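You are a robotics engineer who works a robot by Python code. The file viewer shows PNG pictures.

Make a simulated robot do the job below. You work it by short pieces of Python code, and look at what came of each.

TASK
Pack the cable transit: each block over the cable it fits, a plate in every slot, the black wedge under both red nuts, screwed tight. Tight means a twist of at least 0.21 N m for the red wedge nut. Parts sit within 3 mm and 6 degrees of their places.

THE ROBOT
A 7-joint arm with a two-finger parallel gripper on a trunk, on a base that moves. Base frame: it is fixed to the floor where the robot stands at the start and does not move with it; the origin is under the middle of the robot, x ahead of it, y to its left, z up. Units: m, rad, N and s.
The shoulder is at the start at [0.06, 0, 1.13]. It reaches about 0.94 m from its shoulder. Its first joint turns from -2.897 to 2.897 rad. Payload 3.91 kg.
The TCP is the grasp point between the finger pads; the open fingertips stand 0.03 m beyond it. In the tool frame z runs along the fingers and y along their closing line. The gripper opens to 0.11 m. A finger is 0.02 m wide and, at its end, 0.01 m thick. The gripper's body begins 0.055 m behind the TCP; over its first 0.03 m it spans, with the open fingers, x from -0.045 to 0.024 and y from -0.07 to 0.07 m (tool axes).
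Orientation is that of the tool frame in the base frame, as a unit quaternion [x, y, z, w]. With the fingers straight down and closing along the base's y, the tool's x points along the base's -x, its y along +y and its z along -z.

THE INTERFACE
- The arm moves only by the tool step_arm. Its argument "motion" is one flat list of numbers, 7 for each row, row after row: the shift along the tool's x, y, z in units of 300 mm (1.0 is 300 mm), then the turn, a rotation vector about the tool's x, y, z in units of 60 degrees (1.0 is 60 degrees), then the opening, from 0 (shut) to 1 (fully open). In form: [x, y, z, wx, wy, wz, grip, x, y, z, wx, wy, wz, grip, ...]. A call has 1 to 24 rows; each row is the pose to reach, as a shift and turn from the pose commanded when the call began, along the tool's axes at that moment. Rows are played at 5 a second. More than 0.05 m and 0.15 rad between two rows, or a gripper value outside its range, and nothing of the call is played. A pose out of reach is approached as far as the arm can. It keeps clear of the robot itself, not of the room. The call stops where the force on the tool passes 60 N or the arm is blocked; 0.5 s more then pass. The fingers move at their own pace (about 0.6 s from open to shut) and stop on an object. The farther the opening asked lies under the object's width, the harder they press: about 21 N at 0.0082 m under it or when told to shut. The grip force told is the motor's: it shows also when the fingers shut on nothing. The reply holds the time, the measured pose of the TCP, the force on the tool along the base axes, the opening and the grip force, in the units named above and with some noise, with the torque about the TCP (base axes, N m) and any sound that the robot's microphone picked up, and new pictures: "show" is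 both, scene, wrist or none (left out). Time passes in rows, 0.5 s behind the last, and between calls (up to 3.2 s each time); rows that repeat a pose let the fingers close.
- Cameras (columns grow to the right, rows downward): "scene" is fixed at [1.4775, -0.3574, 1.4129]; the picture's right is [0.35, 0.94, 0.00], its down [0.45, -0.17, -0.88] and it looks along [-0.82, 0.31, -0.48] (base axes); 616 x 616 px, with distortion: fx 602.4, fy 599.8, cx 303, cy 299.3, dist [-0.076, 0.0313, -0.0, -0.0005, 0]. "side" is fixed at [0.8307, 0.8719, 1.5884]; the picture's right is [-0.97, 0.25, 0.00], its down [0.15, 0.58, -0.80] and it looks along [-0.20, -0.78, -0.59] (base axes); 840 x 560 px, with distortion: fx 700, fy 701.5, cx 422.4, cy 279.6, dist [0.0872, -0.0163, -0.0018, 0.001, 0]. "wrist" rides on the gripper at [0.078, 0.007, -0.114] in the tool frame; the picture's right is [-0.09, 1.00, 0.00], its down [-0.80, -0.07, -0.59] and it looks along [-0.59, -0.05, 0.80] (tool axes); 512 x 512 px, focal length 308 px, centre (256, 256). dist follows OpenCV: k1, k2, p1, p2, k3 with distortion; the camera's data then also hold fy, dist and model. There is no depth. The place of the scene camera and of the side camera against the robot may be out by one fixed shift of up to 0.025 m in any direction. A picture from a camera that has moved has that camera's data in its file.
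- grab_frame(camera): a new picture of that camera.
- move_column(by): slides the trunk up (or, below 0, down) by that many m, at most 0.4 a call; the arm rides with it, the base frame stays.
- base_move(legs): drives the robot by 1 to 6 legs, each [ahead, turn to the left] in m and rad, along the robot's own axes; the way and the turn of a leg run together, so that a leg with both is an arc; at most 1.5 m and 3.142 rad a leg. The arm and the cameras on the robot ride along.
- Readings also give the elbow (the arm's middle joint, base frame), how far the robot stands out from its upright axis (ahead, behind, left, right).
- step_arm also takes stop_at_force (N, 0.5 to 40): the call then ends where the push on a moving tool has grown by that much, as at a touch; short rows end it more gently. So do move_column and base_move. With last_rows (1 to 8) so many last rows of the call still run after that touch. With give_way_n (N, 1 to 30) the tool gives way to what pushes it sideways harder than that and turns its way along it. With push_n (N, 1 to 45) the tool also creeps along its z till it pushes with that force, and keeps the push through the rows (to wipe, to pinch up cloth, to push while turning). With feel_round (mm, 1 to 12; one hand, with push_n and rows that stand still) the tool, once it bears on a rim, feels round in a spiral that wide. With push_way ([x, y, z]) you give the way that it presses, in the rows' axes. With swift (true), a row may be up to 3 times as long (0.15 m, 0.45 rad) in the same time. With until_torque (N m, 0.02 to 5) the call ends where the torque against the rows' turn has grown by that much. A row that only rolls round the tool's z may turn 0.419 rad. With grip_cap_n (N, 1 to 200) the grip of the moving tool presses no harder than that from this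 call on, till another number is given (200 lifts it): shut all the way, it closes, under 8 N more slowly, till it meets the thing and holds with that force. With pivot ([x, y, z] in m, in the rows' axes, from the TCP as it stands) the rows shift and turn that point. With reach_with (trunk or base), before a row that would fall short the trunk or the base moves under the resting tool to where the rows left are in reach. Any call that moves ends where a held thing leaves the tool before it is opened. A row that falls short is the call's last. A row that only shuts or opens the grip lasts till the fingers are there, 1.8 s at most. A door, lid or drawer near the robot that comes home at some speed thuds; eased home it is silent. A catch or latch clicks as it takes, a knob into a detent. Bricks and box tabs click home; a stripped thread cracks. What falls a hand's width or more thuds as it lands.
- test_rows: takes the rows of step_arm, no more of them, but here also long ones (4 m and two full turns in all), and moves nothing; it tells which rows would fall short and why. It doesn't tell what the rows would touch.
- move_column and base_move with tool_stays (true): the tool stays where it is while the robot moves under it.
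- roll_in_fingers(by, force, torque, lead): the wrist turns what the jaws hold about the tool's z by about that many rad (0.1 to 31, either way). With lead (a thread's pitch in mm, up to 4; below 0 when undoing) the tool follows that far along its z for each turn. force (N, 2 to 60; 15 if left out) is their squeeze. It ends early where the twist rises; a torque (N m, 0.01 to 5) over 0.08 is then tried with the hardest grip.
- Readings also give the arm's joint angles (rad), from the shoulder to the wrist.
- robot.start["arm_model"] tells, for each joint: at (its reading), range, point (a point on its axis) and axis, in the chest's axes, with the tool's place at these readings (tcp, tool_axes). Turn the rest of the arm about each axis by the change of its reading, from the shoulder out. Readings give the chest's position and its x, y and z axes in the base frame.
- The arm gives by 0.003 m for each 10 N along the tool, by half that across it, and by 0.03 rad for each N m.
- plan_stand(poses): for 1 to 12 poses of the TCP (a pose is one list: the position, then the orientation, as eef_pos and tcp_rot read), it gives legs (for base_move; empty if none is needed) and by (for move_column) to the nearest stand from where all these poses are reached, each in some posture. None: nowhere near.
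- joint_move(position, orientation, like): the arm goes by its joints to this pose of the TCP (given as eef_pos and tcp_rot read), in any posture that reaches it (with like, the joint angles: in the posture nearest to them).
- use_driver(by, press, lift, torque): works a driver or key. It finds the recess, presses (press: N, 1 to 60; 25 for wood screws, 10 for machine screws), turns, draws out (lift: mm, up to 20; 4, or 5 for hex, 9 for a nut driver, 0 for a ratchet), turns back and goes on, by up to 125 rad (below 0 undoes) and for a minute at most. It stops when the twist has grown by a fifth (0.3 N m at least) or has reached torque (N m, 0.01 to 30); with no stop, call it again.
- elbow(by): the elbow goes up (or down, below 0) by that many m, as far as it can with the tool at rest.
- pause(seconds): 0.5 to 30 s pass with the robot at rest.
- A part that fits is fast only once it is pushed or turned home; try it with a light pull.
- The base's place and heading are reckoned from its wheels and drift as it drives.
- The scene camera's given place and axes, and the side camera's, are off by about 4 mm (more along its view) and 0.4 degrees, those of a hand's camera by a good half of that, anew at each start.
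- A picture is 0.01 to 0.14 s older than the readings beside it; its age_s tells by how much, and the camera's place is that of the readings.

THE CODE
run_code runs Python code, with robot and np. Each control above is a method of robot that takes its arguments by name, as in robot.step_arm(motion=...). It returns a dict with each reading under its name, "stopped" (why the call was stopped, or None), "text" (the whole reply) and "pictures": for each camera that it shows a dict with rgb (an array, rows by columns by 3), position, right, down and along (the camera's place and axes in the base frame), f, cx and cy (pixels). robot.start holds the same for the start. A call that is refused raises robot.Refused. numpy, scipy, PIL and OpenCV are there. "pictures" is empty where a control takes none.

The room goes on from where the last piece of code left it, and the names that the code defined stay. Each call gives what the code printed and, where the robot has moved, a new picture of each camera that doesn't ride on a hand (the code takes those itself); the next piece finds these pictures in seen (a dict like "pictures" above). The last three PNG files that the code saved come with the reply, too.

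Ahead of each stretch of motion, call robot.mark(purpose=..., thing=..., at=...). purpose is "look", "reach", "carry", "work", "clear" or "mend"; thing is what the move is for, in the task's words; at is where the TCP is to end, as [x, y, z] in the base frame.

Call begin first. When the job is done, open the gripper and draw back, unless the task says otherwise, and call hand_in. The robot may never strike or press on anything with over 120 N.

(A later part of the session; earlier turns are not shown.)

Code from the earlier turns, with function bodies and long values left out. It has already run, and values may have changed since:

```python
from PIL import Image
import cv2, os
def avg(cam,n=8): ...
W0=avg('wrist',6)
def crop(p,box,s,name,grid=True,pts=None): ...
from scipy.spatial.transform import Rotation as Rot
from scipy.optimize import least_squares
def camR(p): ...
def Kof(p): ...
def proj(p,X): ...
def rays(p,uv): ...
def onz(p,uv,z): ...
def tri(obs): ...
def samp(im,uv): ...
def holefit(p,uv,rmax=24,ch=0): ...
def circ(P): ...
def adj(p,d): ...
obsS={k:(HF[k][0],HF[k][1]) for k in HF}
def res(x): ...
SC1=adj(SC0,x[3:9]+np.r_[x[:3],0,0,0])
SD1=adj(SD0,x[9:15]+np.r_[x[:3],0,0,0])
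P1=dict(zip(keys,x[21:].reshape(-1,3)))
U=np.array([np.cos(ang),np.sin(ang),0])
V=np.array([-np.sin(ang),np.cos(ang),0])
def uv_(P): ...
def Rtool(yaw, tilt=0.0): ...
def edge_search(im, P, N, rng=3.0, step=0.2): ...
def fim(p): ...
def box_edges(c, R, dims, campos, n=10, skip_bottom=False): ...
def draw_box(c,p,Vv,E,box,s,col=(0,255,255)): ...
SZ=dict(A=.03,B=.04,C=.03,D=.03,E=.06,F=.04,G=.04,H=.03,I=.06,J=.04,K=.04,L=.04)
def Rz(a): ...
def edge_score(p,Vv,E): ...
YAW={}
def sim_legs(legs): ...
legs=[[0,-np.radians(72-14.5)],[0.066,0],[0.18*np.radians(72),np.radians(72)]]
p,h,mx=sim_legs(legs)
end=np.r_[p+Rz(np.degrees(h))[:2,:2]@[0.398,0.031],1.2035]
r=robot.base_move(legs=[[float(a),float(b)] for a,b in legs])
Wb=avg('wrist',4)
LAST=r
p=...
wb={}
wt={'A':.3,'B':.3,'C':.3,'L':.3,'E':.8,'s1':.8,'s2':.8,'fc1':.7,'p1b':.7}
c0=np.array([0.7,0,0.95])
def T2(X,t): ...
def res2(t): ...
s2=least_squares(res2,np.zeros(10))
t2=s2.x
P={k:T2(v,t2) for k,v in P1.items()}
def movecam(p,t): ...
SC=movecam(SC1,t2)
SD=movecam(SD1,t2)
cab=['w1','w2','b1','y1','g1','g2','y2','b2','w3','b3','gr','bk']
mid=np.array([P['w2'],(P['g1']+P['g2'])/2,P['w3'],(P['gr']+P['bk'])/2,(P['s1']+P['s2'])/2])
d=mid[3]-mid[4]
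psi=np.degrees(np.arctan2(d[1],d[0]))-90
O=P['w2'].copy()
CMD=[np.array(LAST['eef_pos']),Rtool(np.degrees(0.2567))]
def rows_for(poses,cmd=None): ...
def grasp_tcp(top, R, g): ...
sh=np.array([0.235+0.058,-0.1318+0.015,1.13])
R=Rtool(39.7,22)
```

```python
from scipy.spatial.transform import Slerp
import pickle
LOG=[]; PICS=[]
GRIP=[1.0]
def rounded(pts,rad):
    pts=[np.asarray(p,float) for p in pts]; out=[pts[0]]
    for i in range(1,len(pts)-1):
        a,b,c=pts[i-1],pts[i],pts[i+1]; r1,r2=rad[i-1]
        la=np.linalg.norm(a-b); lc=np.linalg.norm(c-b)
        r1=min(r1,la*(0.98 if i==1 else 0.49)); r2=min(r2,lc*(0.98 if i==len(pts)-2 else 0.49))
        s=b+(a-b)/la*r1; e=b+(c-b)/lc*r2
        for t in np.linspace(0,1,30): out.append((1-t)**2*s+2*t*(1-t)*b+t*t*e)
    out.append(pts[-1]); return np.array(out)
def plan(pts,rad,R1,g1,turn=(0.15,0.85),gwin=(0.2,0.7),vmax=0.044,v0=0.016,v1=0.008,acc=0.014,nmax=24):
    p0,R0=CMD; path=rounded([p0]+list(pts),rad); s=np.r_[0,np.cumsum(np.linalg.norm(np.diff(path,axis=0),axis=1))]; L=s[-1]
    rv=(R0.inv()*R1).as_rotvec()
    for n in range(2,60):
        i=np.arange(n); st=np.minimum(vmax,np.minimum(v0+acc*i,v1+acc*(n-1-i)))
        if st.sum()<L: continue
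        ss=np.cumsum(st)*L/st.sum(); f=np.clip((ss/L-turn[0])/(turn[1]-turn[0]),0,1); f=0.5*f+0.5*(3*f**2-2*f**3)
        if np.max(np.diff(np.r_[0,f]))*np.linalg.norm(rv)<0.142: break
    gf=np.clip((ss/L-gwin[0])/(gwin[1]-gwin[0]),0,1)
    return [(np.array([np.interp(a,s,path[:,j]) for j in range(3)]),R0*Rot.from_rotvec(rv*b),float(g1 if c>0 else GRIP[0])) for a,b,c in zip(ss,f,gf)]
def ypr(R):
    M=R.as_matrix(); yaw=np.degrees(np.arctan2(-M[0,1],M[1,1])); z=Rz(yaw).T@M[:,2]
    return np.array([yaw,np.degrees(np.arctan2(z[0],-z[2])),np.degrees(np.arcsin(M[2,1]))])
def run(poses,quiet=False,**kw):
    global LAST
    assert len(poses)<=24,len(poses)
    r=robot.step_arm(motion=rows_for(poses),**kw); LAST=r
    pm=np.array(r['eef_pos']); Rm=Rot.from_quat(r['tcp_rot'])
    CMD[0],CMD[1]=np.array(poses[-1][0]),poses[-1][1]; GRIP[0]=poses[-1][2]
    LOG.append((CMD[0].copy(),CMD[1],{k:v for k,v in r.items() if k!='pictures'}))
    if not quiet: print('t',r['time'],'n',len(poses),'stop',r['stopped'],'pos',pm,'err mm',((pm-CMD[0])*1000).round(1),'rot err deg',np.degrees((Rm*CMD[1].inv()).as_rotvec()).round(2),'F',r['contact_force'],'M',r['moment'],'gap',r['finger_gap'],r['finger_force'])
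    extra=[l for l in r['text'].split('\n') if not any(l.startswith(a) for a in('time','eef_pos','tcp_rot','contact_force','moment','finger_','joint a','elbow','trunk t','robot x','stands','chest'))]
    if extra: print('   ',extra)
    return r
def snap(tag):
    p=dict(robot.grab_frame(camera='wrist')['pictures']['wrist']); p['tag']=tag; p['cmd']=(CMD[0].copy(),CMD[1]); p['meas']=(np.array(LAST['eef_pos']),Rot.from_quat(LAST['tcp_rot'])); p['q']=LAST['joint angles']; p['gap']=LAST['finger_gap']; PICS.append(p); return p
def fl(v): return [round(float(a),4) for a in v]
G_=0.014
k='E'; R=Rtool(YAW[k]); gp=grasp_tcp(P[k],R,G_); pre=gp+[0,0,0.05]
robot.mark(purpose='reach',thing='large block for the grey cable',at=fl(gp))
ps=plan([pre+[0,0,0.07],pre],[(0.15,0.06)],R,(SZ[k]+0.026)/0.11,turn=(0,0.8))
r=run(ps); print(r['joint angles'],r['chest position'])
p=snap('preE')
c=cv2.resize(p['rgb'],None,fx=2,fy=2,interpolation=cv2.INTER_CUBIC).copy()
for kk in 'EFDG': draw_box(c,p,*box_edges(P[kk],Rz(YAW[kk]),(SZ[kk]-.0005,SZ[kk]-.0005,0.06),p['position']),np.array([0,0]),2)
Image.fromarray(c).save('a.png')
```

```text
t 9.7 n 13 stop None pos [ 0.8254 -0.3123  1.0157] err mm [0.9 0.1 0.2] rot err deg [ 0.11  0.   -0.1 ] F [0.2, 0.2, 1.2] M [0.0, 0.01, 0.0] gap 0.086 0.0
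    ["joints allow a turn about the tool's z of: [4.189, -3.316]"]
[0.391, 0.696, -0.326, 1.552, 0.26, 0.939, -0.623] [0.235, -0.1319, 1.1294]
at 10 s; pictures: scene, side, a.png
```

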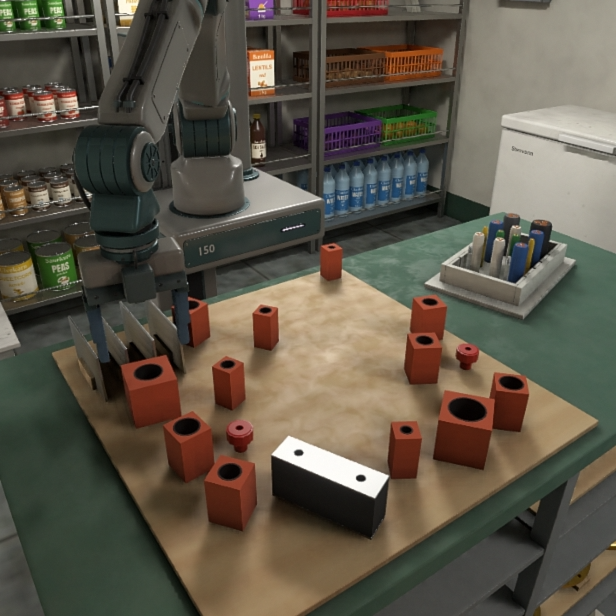

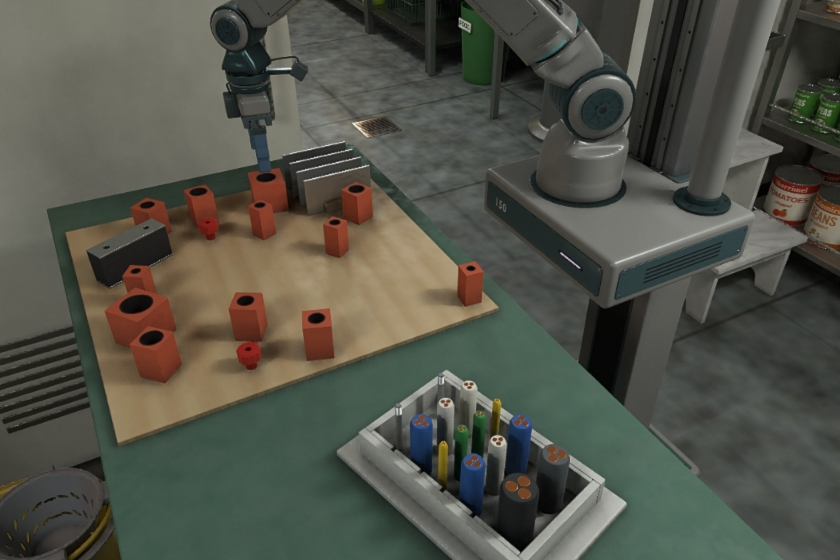

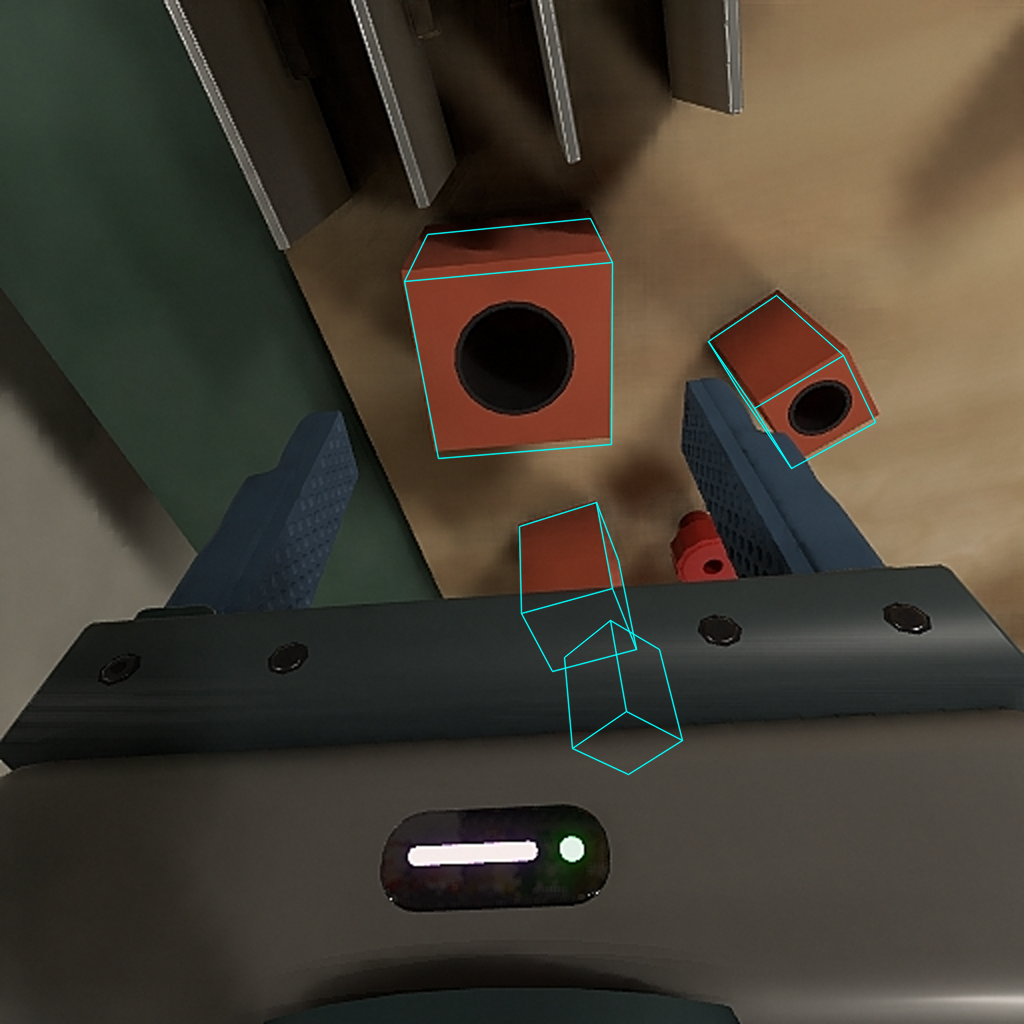

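```python
def mount_of(p,pos,R): return R.inv().apply(np.asarray(p['position'])-pos), camR(p)@R.as_matrix()
Wb['meas']=(np.array([0.6121,0.0001,1.2038]),Rot.from_quat([-0.127,0.992,0,-0.001])); Wb['gap']=0.11; Wb['tag']='base'
ms=[mount_of(W0,np.array(robot.start['eef_pos']),Rot.from_quat(robot.start['tcp_rot'])),mount_of(Wb,*Wb['meas']),mount_of(PICS[0],*PICS[0]['meas'])]
for m in ms: print(m[0],m[1].ravel())
MP=np.mean([m[0] for m in ms],0); u_,s_,vt_=np.linalg.svd(np.mean([m[1] for m in ms],0)); MR=u_@vt_
def toolpose(p):  # tool pose from the picture's own camera data (finer rounding than tcp_rot)
    Rt=camR(p).T@MR; return np.asarray(p['position'])-Rt@MP, Rt
HE=np.zeros(6)
def wcam(p,he=None,dt=np.zeros(6),pose=None):
    he=HE if he is None else he
    t,Rt=pose if pose is not None else toolpose(p)
    Rt=Rot.from_rotvec(dt[3:6]).as_matrix()@Rt; t=t+dt[:3]
    R=MR@Rot.from_rotvec(he[3:6]).as_matrix().T@Rt.T
    q=dict(p); q['position']=t+Rt@(MP+he[:3]); q['right'],q['down'],q['along']=R; q['tool']=(t,Rt); return q
def ray_box(o,X,c,R,lo,hi,eps=0.0015):
    ol=(o-c)@R; Xl=(X-c)@R; d=Xl-ol; L=np.linalg.norm(d,axis=1); d=np.where(np.abs(d)<1e-12,1e-12,d)
    t1=(lo-ol)/d; t2=(hi-ol)/d; tn=np.minimum(t1,t2).max(1); tf=np.maximum(t1,t2).min(1)
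    return (tn<tf)&(tf>0)&(tn<1-eps/L)
def ray_cyl(o,X,c,r,z0,z1,eps=0.0015):
    d=X-o; L=np.linalg.norm(d,axis=1); f=o[:2]-c[:2]; a=(d[:,:2]**2).sum(1); b=d[:,:2]@f; D=b*b-a*(f@f-r*r); ok=D>0; sq=np.sqrt(np.maximum(D,0))
    ta=(-b-sq)/a; tb=(-b+sq)/a; tz1=(z0-o[2])/d[:,2]; tz2=(z1-o[2])/d[:,2]
    tn=np.maximum(ta,np.minimum(tz1,tz2)); tf=np.minimum(tb,np.maximum(tz1,tz2)); return ok&(tn<tf)&(tn<1-eps/L)
def grip_occl(cam,X):
    if 'tool' not in cam: return np.zeros(len(X),bool)
    t,Rt=cam['tool']; g=cam['gap']/2; o=np.asarray(cam['position']); q=proj(cam,X)
    m=q[:,1]>312-(q[:,0]-40)*29/430-5
    for s in(1,-1):
        lo=np.array([-.0125,min(s*(g-.0012),s*(g+.018)),-.06]); hi=np.array([.0125,max(s*(g-.0012),s*(g+.018)),.0325])
        m|=ray_box(o,X,t,Rt,lo,hi,eps=-0.002)
    return m
def box_samples(dims,R,c,o,n=12,ring=None,bottom=True):
    a,b,h=dims; Vl,E=box_edges(np.zeros(3),np.eye(3),dims,(o-c)@R,skip_bottom=not bottom)
    X=[];T=[];W=[]
    for i,j in E:
        L=np.linalg.norm(Vl[j]-Vl[i]); m=max(4,int(n*L/0.04)); s=np.linspace(0.003/L,1-0.003/L,m)[:,None]
        X.append(Vl[i]*(1-s)+Vl[j]*s); T.append(np.repeat([(Vl[j]-Vl[i])/L],m,0)); W.append(np.full(m,0 if(i<4 and j<4) else (1 if i<4 else 2)))
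    for rc,rr in (ring or []):
        t=np.linspace(0,2*np.pi,28,endpoint=False); X.append(np.c_[rr*np.cos(t)+rc[0],rr*np.sin(t)+rc[1],0*t]); T.append(np.c_[-np.sin(t),np.cos(t),0*t]); W.append(np.full(28,3))
    return np.concatenate(X),np.concatenate(T),np.concatenate(W)
def measure(cam,Xw,Tw,ok,rng,minst=10):
    q=proj(cam,Xw); d=proj(cam,Xw+1e-4*Tw)-q; d/=np.linalg.norm(d,axis=1,keepdims=True); N=np.c_[-d[:,1],d[:,0]]
    h,w=cam['rgb'].shape[:2]; ok=ok&(q[:,0]>4)&(q[:,0]<w-5)&(q[:,1]>4)&(q[:,1]<h-5)&((Xw-cam['position'])@camR(cam)[2]>0.02)
    idx=np.where(ok)[0]
    if len(idx)==0: return idx,q[:0],N[:0]
    off,st=edge_search(fim(cam),q[idx],N[idx],rng); g=st>minst; idx=idx[g]
    return idx,q[idx]+off[g,None]*N[idx],N[idx]
CLS=dict(A='y',H='y',C='g',D='g',G='w',K='w',L='w',B='b',F='b',J='b',E='gr',I='bk')
RING=dict(y=.0073,g=.0097,w=.0121,b=.0152,gr=.0185,bk=.0225)
BK=list(SZ); DW=[-0.0005]; BH=[0.06]
WED=dict(c=(P['W1']+P['W2'])/2,yaw=39.7,dims=(0.12,0.04,0.06))
def board_occl(o,X,skip,present):
    m=np.zeros(len(X),bool)
    for kk in present:
        if kk!=skip: w=SZ[kk]/2+.002; m|=ray_box(o,X,P[kk],Rz(YAW[kk]),np.array([-w,-w,-.06]),np.array([w,w,.002]))
    if skip!='wedge': m|=ray_box(o,X,WED['c'],Rz(WED['yaw']),np.array([-.063,-.023,-.06]),np.array([.063,.023,.002]))
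    for kk in('N1','N2'): m|=ray_cyl(o,X,P[kk],.019,.88,P[kk][2]+.002)
    for i in '1234':
        a,b=P['p%sa'%i],P['p%sb'%i]; m|=ray_box(o,X,(a+b)/2,Rz(14.5),np.array([-.068,-.004,-.07]),np.array([.068,.004,.002]))
    return m
def board_ba(wpics,rngs=(6,3,2,1.5)):
    global HE,SC,SD
    nb=len(BK); n=len(wpics)
    x=np.r_[HE,np.zeros(12),np.zeros(6*n),P['A'][2],DW[0],BH[0],np.array([[P[k][0],P[k][1],YAW[k]] for k in BK]).ravel(),np.zeros(2)]
    def un(x):
        cams=[adj(SC,x[6:12]),adj(SD,x[12:18])]+[wcam(p,x[:6],x[18+6*i:24+6*i]) for i,p in enumerate(wpics)]
        o=18+6*n; return cams,x[o],x[o+1],x[o+2],x[o+3:o+3+3*nb].reshape(-1,3)
    for rng in rngs:
        cams,z,dw,bh,B=un(x); obs=[]
        for ci,cam in enumerate(cams):
            L=[]
            for bi,k in enumerate(BK):
                if k not in cam.get('present',BK): continue
                R=Rz(B[bi,2]); c=np.r_[B[bi,:2],z]; w=SZ[k]+dw
                X,T,W=box_samples((w,w,bh),R,c,cam['position'],ring=[((0,0),RING[CLS[k]]-(0.0007 if ci<2 else 0))],n=8); Xw=X@R.T+c
                ok=~board_occl(cam['position'],Xw,k,cam.get('present',BK))&~grip_occl(cam,Xw)
                idx,q,N=measure(cam,Xw,T@R.T,ok,rng if ci>=2 else min(rng,2))
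                if len(idx): L.append((np.full(len(idx),bi),X[idx]/[w,w,bh],W[idx],q,N,np.full(len(idx),SZ[k])))
            obs.append([np.concatenate(a) for a in zip(*L)])
        def f(x,split=False):
            cams,z,dw,bh,B=un(x); r=[]
            for cam,(bi,Xn,W,q,N,sz) in zip(cams,obs):
                w=np.where(W==3,sz+dw0,sz+dw); a=np.radians(B[bi,2]); X=Xn*np.c_[w,w,np.full(len(w),bh)]
                Xw=np.c_[B[bi,0]+X[:,0]*np.cos(a)-X[:,1]*np.sin(a),B[bi,1]+X[:,0]*np.sin(a)+X[:,1]*np.cos(a),z+X[:,2]]
                e=((proj(cam,Xw)-q)*N).sum(1)/0.4; r.append(e if split else np.sign(e)*np.sqrt(2*np.log1p(e*e/2))*0.6)
            if split: return r
            r+=[x[:3]/0.0025,x[3:6]/0.004,x[6:9]/0.01,x[9:12]/0.01,x[12:15]/0.01,x[15:18]/0.01]
            for i in range(n): r+=[x[18+6*i:21+6*i]/0.0004,x[21+6*i:24+6*i]/0.0015]
            r.append(x[-2:]); return np.concatenate(r)
        dw0=dw; s=least_squares(f,x,x_scale='jac',max_nfev=15); x=s.x
    cams,z,dw,bh,B=un(x)
    print('rms px',[(len(e),round(0.4*1.48*np.median(np.abs(e)),2)) for e in f(x,True)]); print('HE',x[:6]*1000,'\nSC',x[6:12]*1000,'SD',x[12:18]*1000,'\npose',(x[18:18+6*n]*1000).reshape(-1,6),'z',z,'dw',dw,'bh',bh)
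    J=s.jac; C=np.linalg.inv(J.T@J); print('sd HE',np.sqrt(np.diag(C))[:6]*1000)
    return x,cams,z,dw,bh,B
# coarse start from the offset seen
HE[:3]=[-0.002,0,0]
import time; t0=time.time()
xb,cams,z,dw,bh,B=board_ba([Wb,PICS[0]]); print(time.time()-t0)
for bi,k in enumerate(BK): print(k,((B[bi,:2]-P[k][:2])*1000).round(1),round(B[bi,2]-YAW[k],2))
cam=cams[3]; box=np.array([130,0,460,310]); s=3
c=cv2.resize(cam['rgb'][box[1]:box[3],box[0]:box[2]],None,fx=s,fy=s,interpolation=cv2.INTER_CUBIC).copy()
for bi,kk in enumerate(BK):
    if kk in 'EFD': draw_box(c,cam,*box_edges(np.r_[B[bi,:2],z],Rz(B[bi,2]),(SZ[kk]+dw,SZ[kk]+dw,bh),cam['position']),box,s)
t,Rt=cam['tool']
for sg in(1,-1):
    Vv,E=box_edges(t+Rt@[0,sg*(0.043+0.005),0.03],Rt,(0.02,0.01,0.025),cam['position']); draw_box(c,cam,Vv,[(0,1),(1,2),(2,3),(3,0),(0,4),(1,5),(2,6),(3,7)],box,s,(255,255,0))
Image.fromarray(c).save('a.png')
```

```text
[ 0.0772  0.0068 -0.1151] [-0.0905  0.9959  0.0001 -0.7993 -0.0725 -0.5965 -0.5941 -0.0541  0.8026]
[ 0.0772  0.0064 -0.1149] [-0.086   0.9963 -0.0007 -0.8014 -0.0696 -0.5941 -0.5919 -0.0505  0.8044]
[ 0.0793  0.0058 -0.1165] [-0.0875  0.9962  0.0004 -0.8018 -0.0702 -0.5935 -0.5912 -0.0522  0.8049]
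rms px [(1112, np.float64(0.16)), (1034, np.float64(0.18)), (540, np.float64(0.15)), (183, np.float64(0.23))]
HE [ 0.6935  1.6755 -0.104  -0.4966  2.9058  5.298 ] 
SC [-9.2408 -3.4972 -1.8903  1.4899  1.1582 -6.5242] SD [ 2.662  -4.7668  0.1547  0.3259  0.0337 -6.763 ] 
pose [[-0.1452 -0.1926  0.4387 -0.0072 -0.5126 -0.5512]
 [ 0.156   0.2056 -0.4358  0.0663  0.8855 -0.2379]] z 0.9518616680395867 dw -0.0011984406648685617 bh 0.05969470783470989
sd HE [2.1571 2.1987 2.3581 1.4635 1.5659 1.995 ]
4.923729181289673
A [-1.8  1.1] -0.69
B [-4.   1.6] -0.78
C [-3.6  0.4] -0.69
D [-4.7  0.4] 0.2
E [-5.2  1. ] -0.38
F [-5.5  0.1] -0.42
G [-5.7 -0.6] -0.42
H [-4.5 -2.2] 0.1
I [-4.3 -2.6] -0.22
J [-3.6 -2.9] -0.88
K [-3.3 -1.7] -0.01
L [-2.4 -1.4] -0.69
at 10 s; pictures: a.png
```

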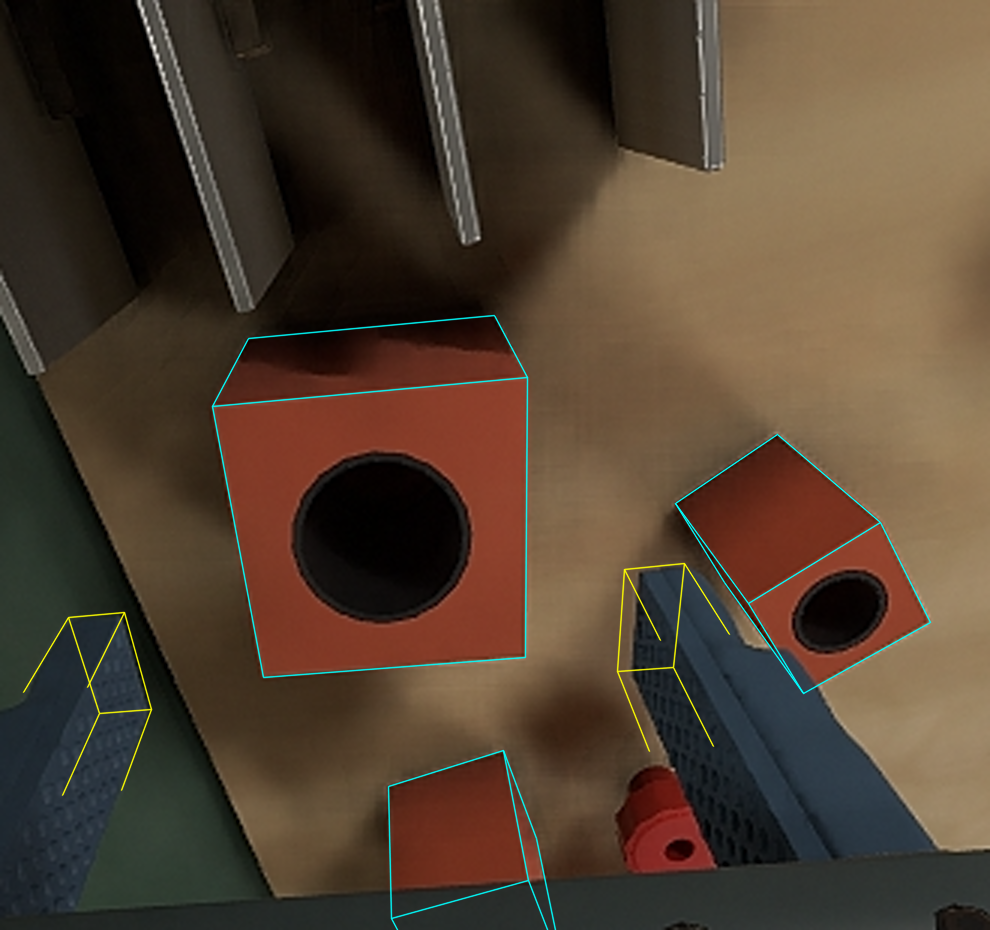

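```python
def accept(xb,cams,z,dw,bh,B):
    global HE,SC,SD
    HE=xb[:6].copy(); SC,SD=cams[0],cams[1]; DW[0]=dw; BH[0]=bh
    for bi,k in enumerate(BK): P[k]=np.r_[B[bi,:2],z]; YAW[k]=B[bi,2]
    for k in obsS:
        if k not in BK: P[k]=tri([(SC,obsS[k][0]),(SD,obsS[k][1])])[0]
    WED['c']=(P['W1']+P['W2'])/2; WED['yaw']=np.degrees(np.arctan2(*(P['W2']-P['W1'])[1::-1]))
accept(xb,cams,z,dw,bh,B)
print({k:P[k] for k in('w2','gr','bk','s1','fc1','bc2','p1a')},WED)
print('mount vs cmd',mount_of(PICS[0],*PICS[0]['cmd'])[0], 'tool from cam',cams[3]['tool'][0],CMD[0])
k='E'; R=Rtool(YAW[k]); gp=grasp_tcp(P[k],R,G_); print(gp)
ps=plan([np.r_[gp[:2],gp[2]+0.025],gp],[(0.02,0.015)],R,GRIP[0],turn=(0,0.5),v0=0.012,v1=0.006)
ps+=[(gp,R,0.0)]
r=run(ps)
p=snap('gripE'); crop(p,(130,120,400,310),4,'a.png')
q=robot.grab_frame(camera='scene')['pictures']['scene']; crop(q,(90,300,230,440),6,'b.png')
```

```text
{'w2': array([0.656 , 0.3329, 0.9756]), 'gr': array([0.5622, 0.4317, 0.9747]), 'bk': array([0.6138, 0.462 , 0.9745]), 's1': array([0.6465, 0.278 , 0.965 ]), 'fc1': array([0.6271, 0.2342, 0.9289]), 'bc2': array([0.7835, 0.3028, 0.8915]), 'p1a': array([ 0.6309, -0.2906,  0.9641])} {'c': array([ 1.0472, -0.1605,  0.9515]), 'yaw': np.float64(39.17906782421872), 'dims': (0.12, 0.04, 0.06)}
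mount vs cmd [ 0.0784  0.0057 -0.1167] tool from cam [ 0.824  -0.3127  1.0161] [ 0.8245 -0.3124  1.0155]
[ 0.8194 -0.3114  0.9679]
t 11.8 n 5 stop None pos [ 0.8192 -0.3127  0.9672] err mm [-0.2 -1.3 -0.7] rot err deg [ 0.22  0.12 -0.17] F [-0.2, 1.4, 1.0] M [0.04, 0.04, 0.05] gap 0.0591 20.9
    ["joints allow a turn about the tool's z of: [4.189, -3.316]"]
at 12 s; pictures: scene, side, a.png, b.png
```

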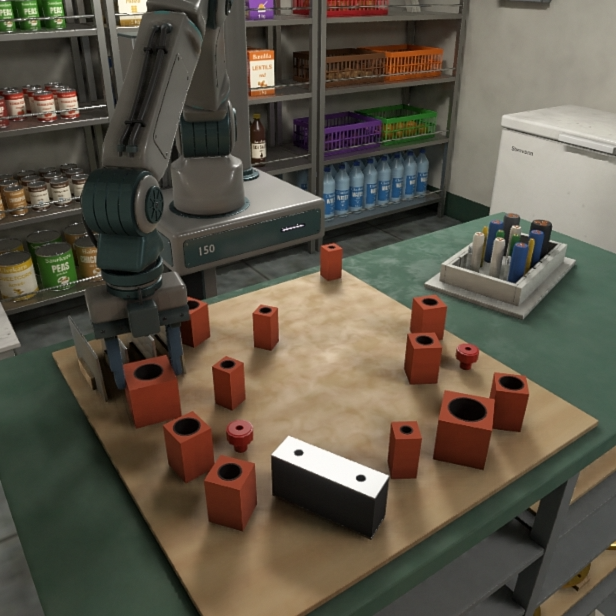

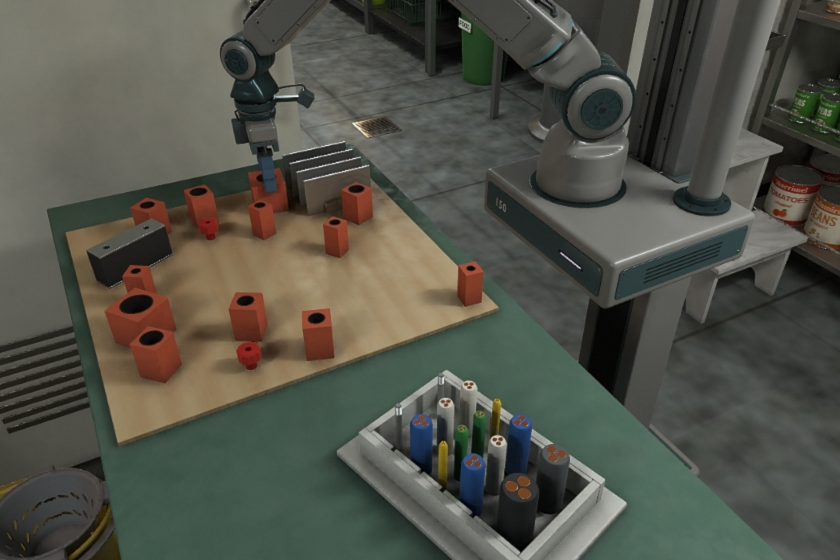

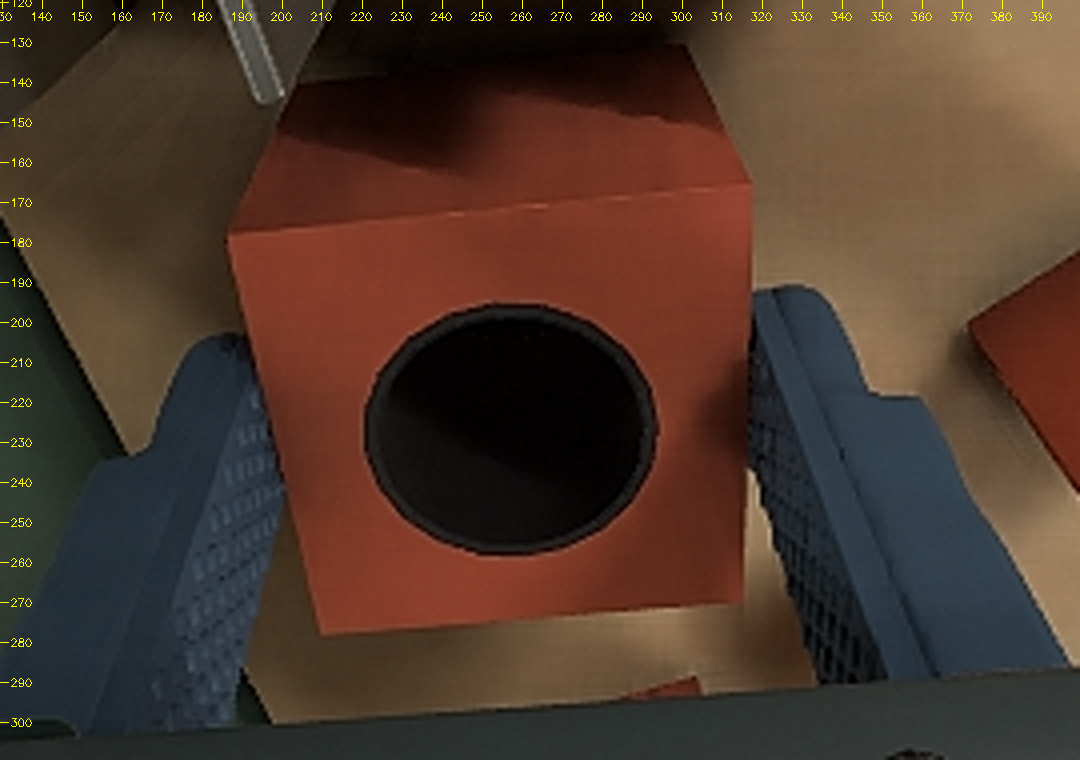

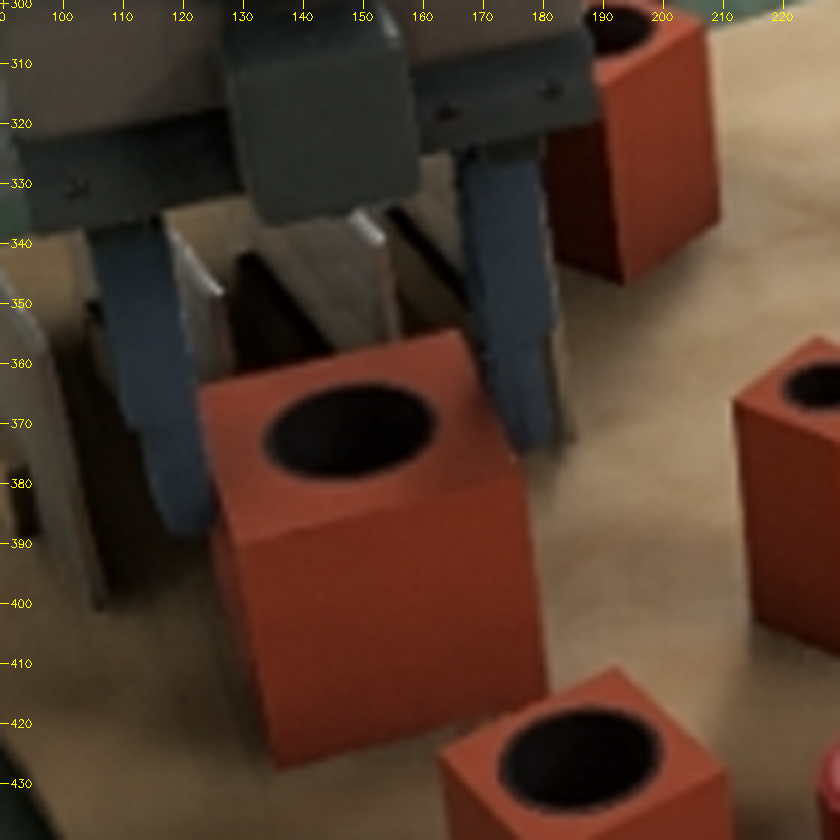

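```python
def fit_inhand(p,dims,rings,c0,R0,rngs=(6,3,1.5,1.5),prior=(0.004,0.004,0.004,0.02,0.05,0.02),free_w=False,minst=10):
    # pose of a held box in the tool frame (c: top centre)
    cam=wcam(p,pose=(np.zeros(3),np.eye(3))); x=np.zeros(7); rr=1.0
    for rng in rngs:
        c=c0+x[:3]; R=Rot.from_rotvec(x[3:6]).as_matrix()@R0
        X,T,W=box_samples(dims,R,c,cam['position'],ring=rings,n=16); X=X*np.where(W==3,1+x[6],1)[:,None]; Xw=X@R.T+c
        q0=proj(cam,Xw); ok=q0[:,1]<312-(q0[:,0]-40)*29/430-4
        g=p['gap']/2; o=cam['position']
        for s in(1,-1): ok&=~ray_box(o,Xw,np.zeros(3),np.eye(3),np.array([-.0115,min(s*(g+.0006),s*(g+.018)),-.06]),np.array([.0115,max(s*(g+.0006),s*(g+.018)),.0315]),eps=0.002)
        idx,q,N=measure(cam,Xw,T@R.T,ok,rng,minst); X=X[idx]/np.where(W[idx]==3,1+x[6],1)[:,None]; W=W[idx]
        def f(x,raw=False):
            Xw=(X*np.where(W==3,1+x[6],1)[:,None])@(Rot.from_rotvec(x[3:6]).as_matrix()@R0).T+c0+x[:3]; e=((proj(cam,Xw)-q)*N).sum(1)/0.35
            if raw: return e*0.35
            return np.r_[np.sign(e)*np.sqrt(2*np.log1p(e*e/2))*0.6,x[:6]/np.array(prior),x[6]/0.05]
        s=least_squares(f,x,x_scale='jac'); x=s.x
    e=f(x,True); c=c0+x[:3]; R=Rot.from_rotvec(x[3:6]).as_matrix()@R0
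    print('inhand top',(c*1000).round(2),'drot deg',np.degrees(x[3:6]).round(2),'ring',round(1+x[6],3),'n',len(e),'med',round(1.48*np.median(np.abs(e)),2),[ (w,round(float(np.mean(np.abs(e[W==w]))),2)) for w in range(4) if (W==w).any()])
    return c,R,cam
def nominal_inhand(tilt,g=G_):
    R=Rtool(0,tilt); return R.inv().apply(-grasp_tcp(np.zeros(3),R,g)), R.inv().as_matrix()
for dw_ in(-0.0012,-0.0008,-0.0004):
    c,Rb,cam=fit_inhand(PICS[-1],(0.06+dw_,0.06+dw_,0.06),[((0,0),RING['gr'])],*nominal_inhand(0))
psi=30.5
R=Rtool(psi); tgt=P['gr']+[0,0,0.022+0.06]; hv=grasp_tcp(tgt,R,G_); print(hv)
robot.mark(purpose='carry',thing='large block onto the grey cable',at=fl(grasp_tcp(P['gr']+[0,0,-0.01],R,G_)))
p0=CMD[0]
ps=plan([p0+[0,0,0.125],np.r_[hv[:2],p0[2]+0.125],hv],[(0.055,0.08),(0.08,0.02)],R,0.0,vmax=0.048,v0=0.018,v1=0.012,acc=0.016); print(len(ps))
r=run(ps); print(r['joint angles'],r['chest position'])
p=snap('hovE'); crop(p,(0,0,512,320),2,'a.png',pts=proj(wcam(p),np.array([P[k] for k in cab+['s1','s2','fc1','fc2']])))
```

```text
inhand top [-1.25  1.2  16.27] drot deg [ 0.37 -0.41 -0.18] ring 0.99 n 163 med 0.21 [(0, 0.16), (1, 0.14), (2, 0.1), (3, 0.28)]
inhand top [-1.79  1.15 17.16] drot deg [ 0.38 -0.36 -0.18] ring 0.997 n 163 med 0.22 [(0, 0.16), (1, 0.15), (2, 0.13), (3, 0.28)]
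inhand top [-2.33  1.1  18.05] drot deg [ 0.38 -0.33 -0.17] ring 1.003 n 163 med 0.22 [(0, 0.16), (1, 0.15), (2, 0.24), (3, 0.28)]
[0.5622 0.4317 1.0727]
21
t 17.0 n 21 stop None pos [0.5617 0.4298 1.073 ] err mm [-0.5 -1.9  0.3] rot err deg [ 0.03 -0.11 -0.12] F [0.0, 0.2, -2.5] M [0.03, 0.06, 0.04] gap 0.0591 20.5
    ["joints allow a turn about the tool's z of: [2.967, -4.014]"]
[-0.859, 0.709, -0.002, 1.306, 0.0, 1.124, 0.583] [0.235, -0.1315, 1.129]
at 17 s; pictures: scene, side, a.png
```

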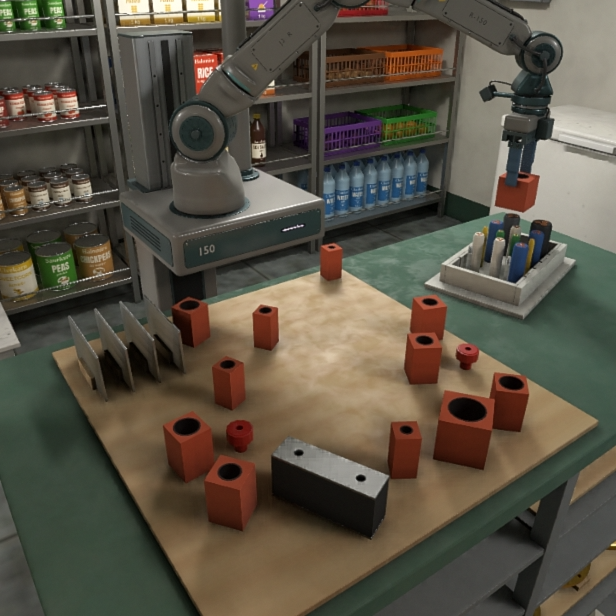

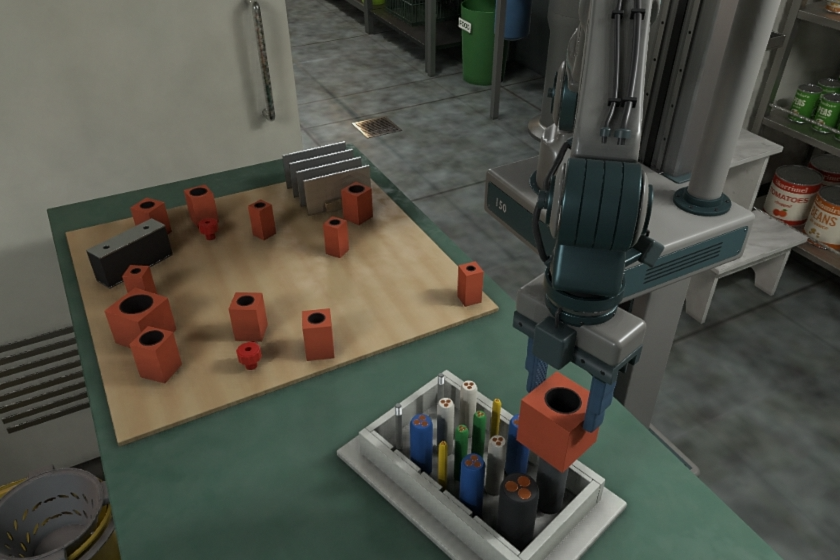

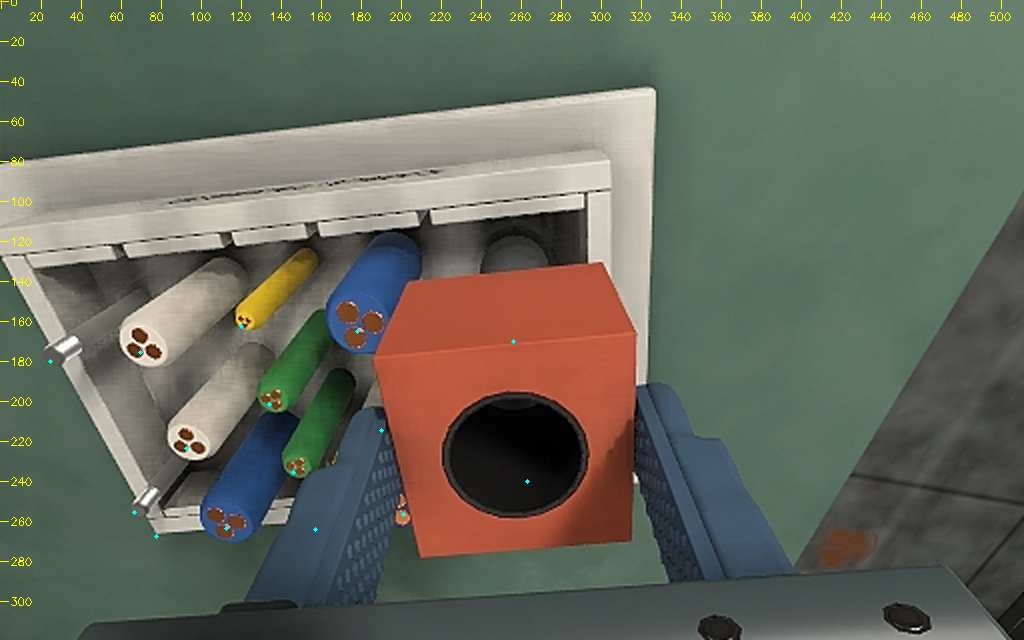

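```python
p=PICS[-1]
crop(p,(0,105,210,280),6,'a.png')
crop(p,(150,35,340,190),6,'b.png')
HSD=avg('side',6); HSC=avg('scene',6)
crop(HSD,(440,350,640,560),5,'c.png')
```

```text
at 17 s; pictures: a.png, b.png, c.png
```

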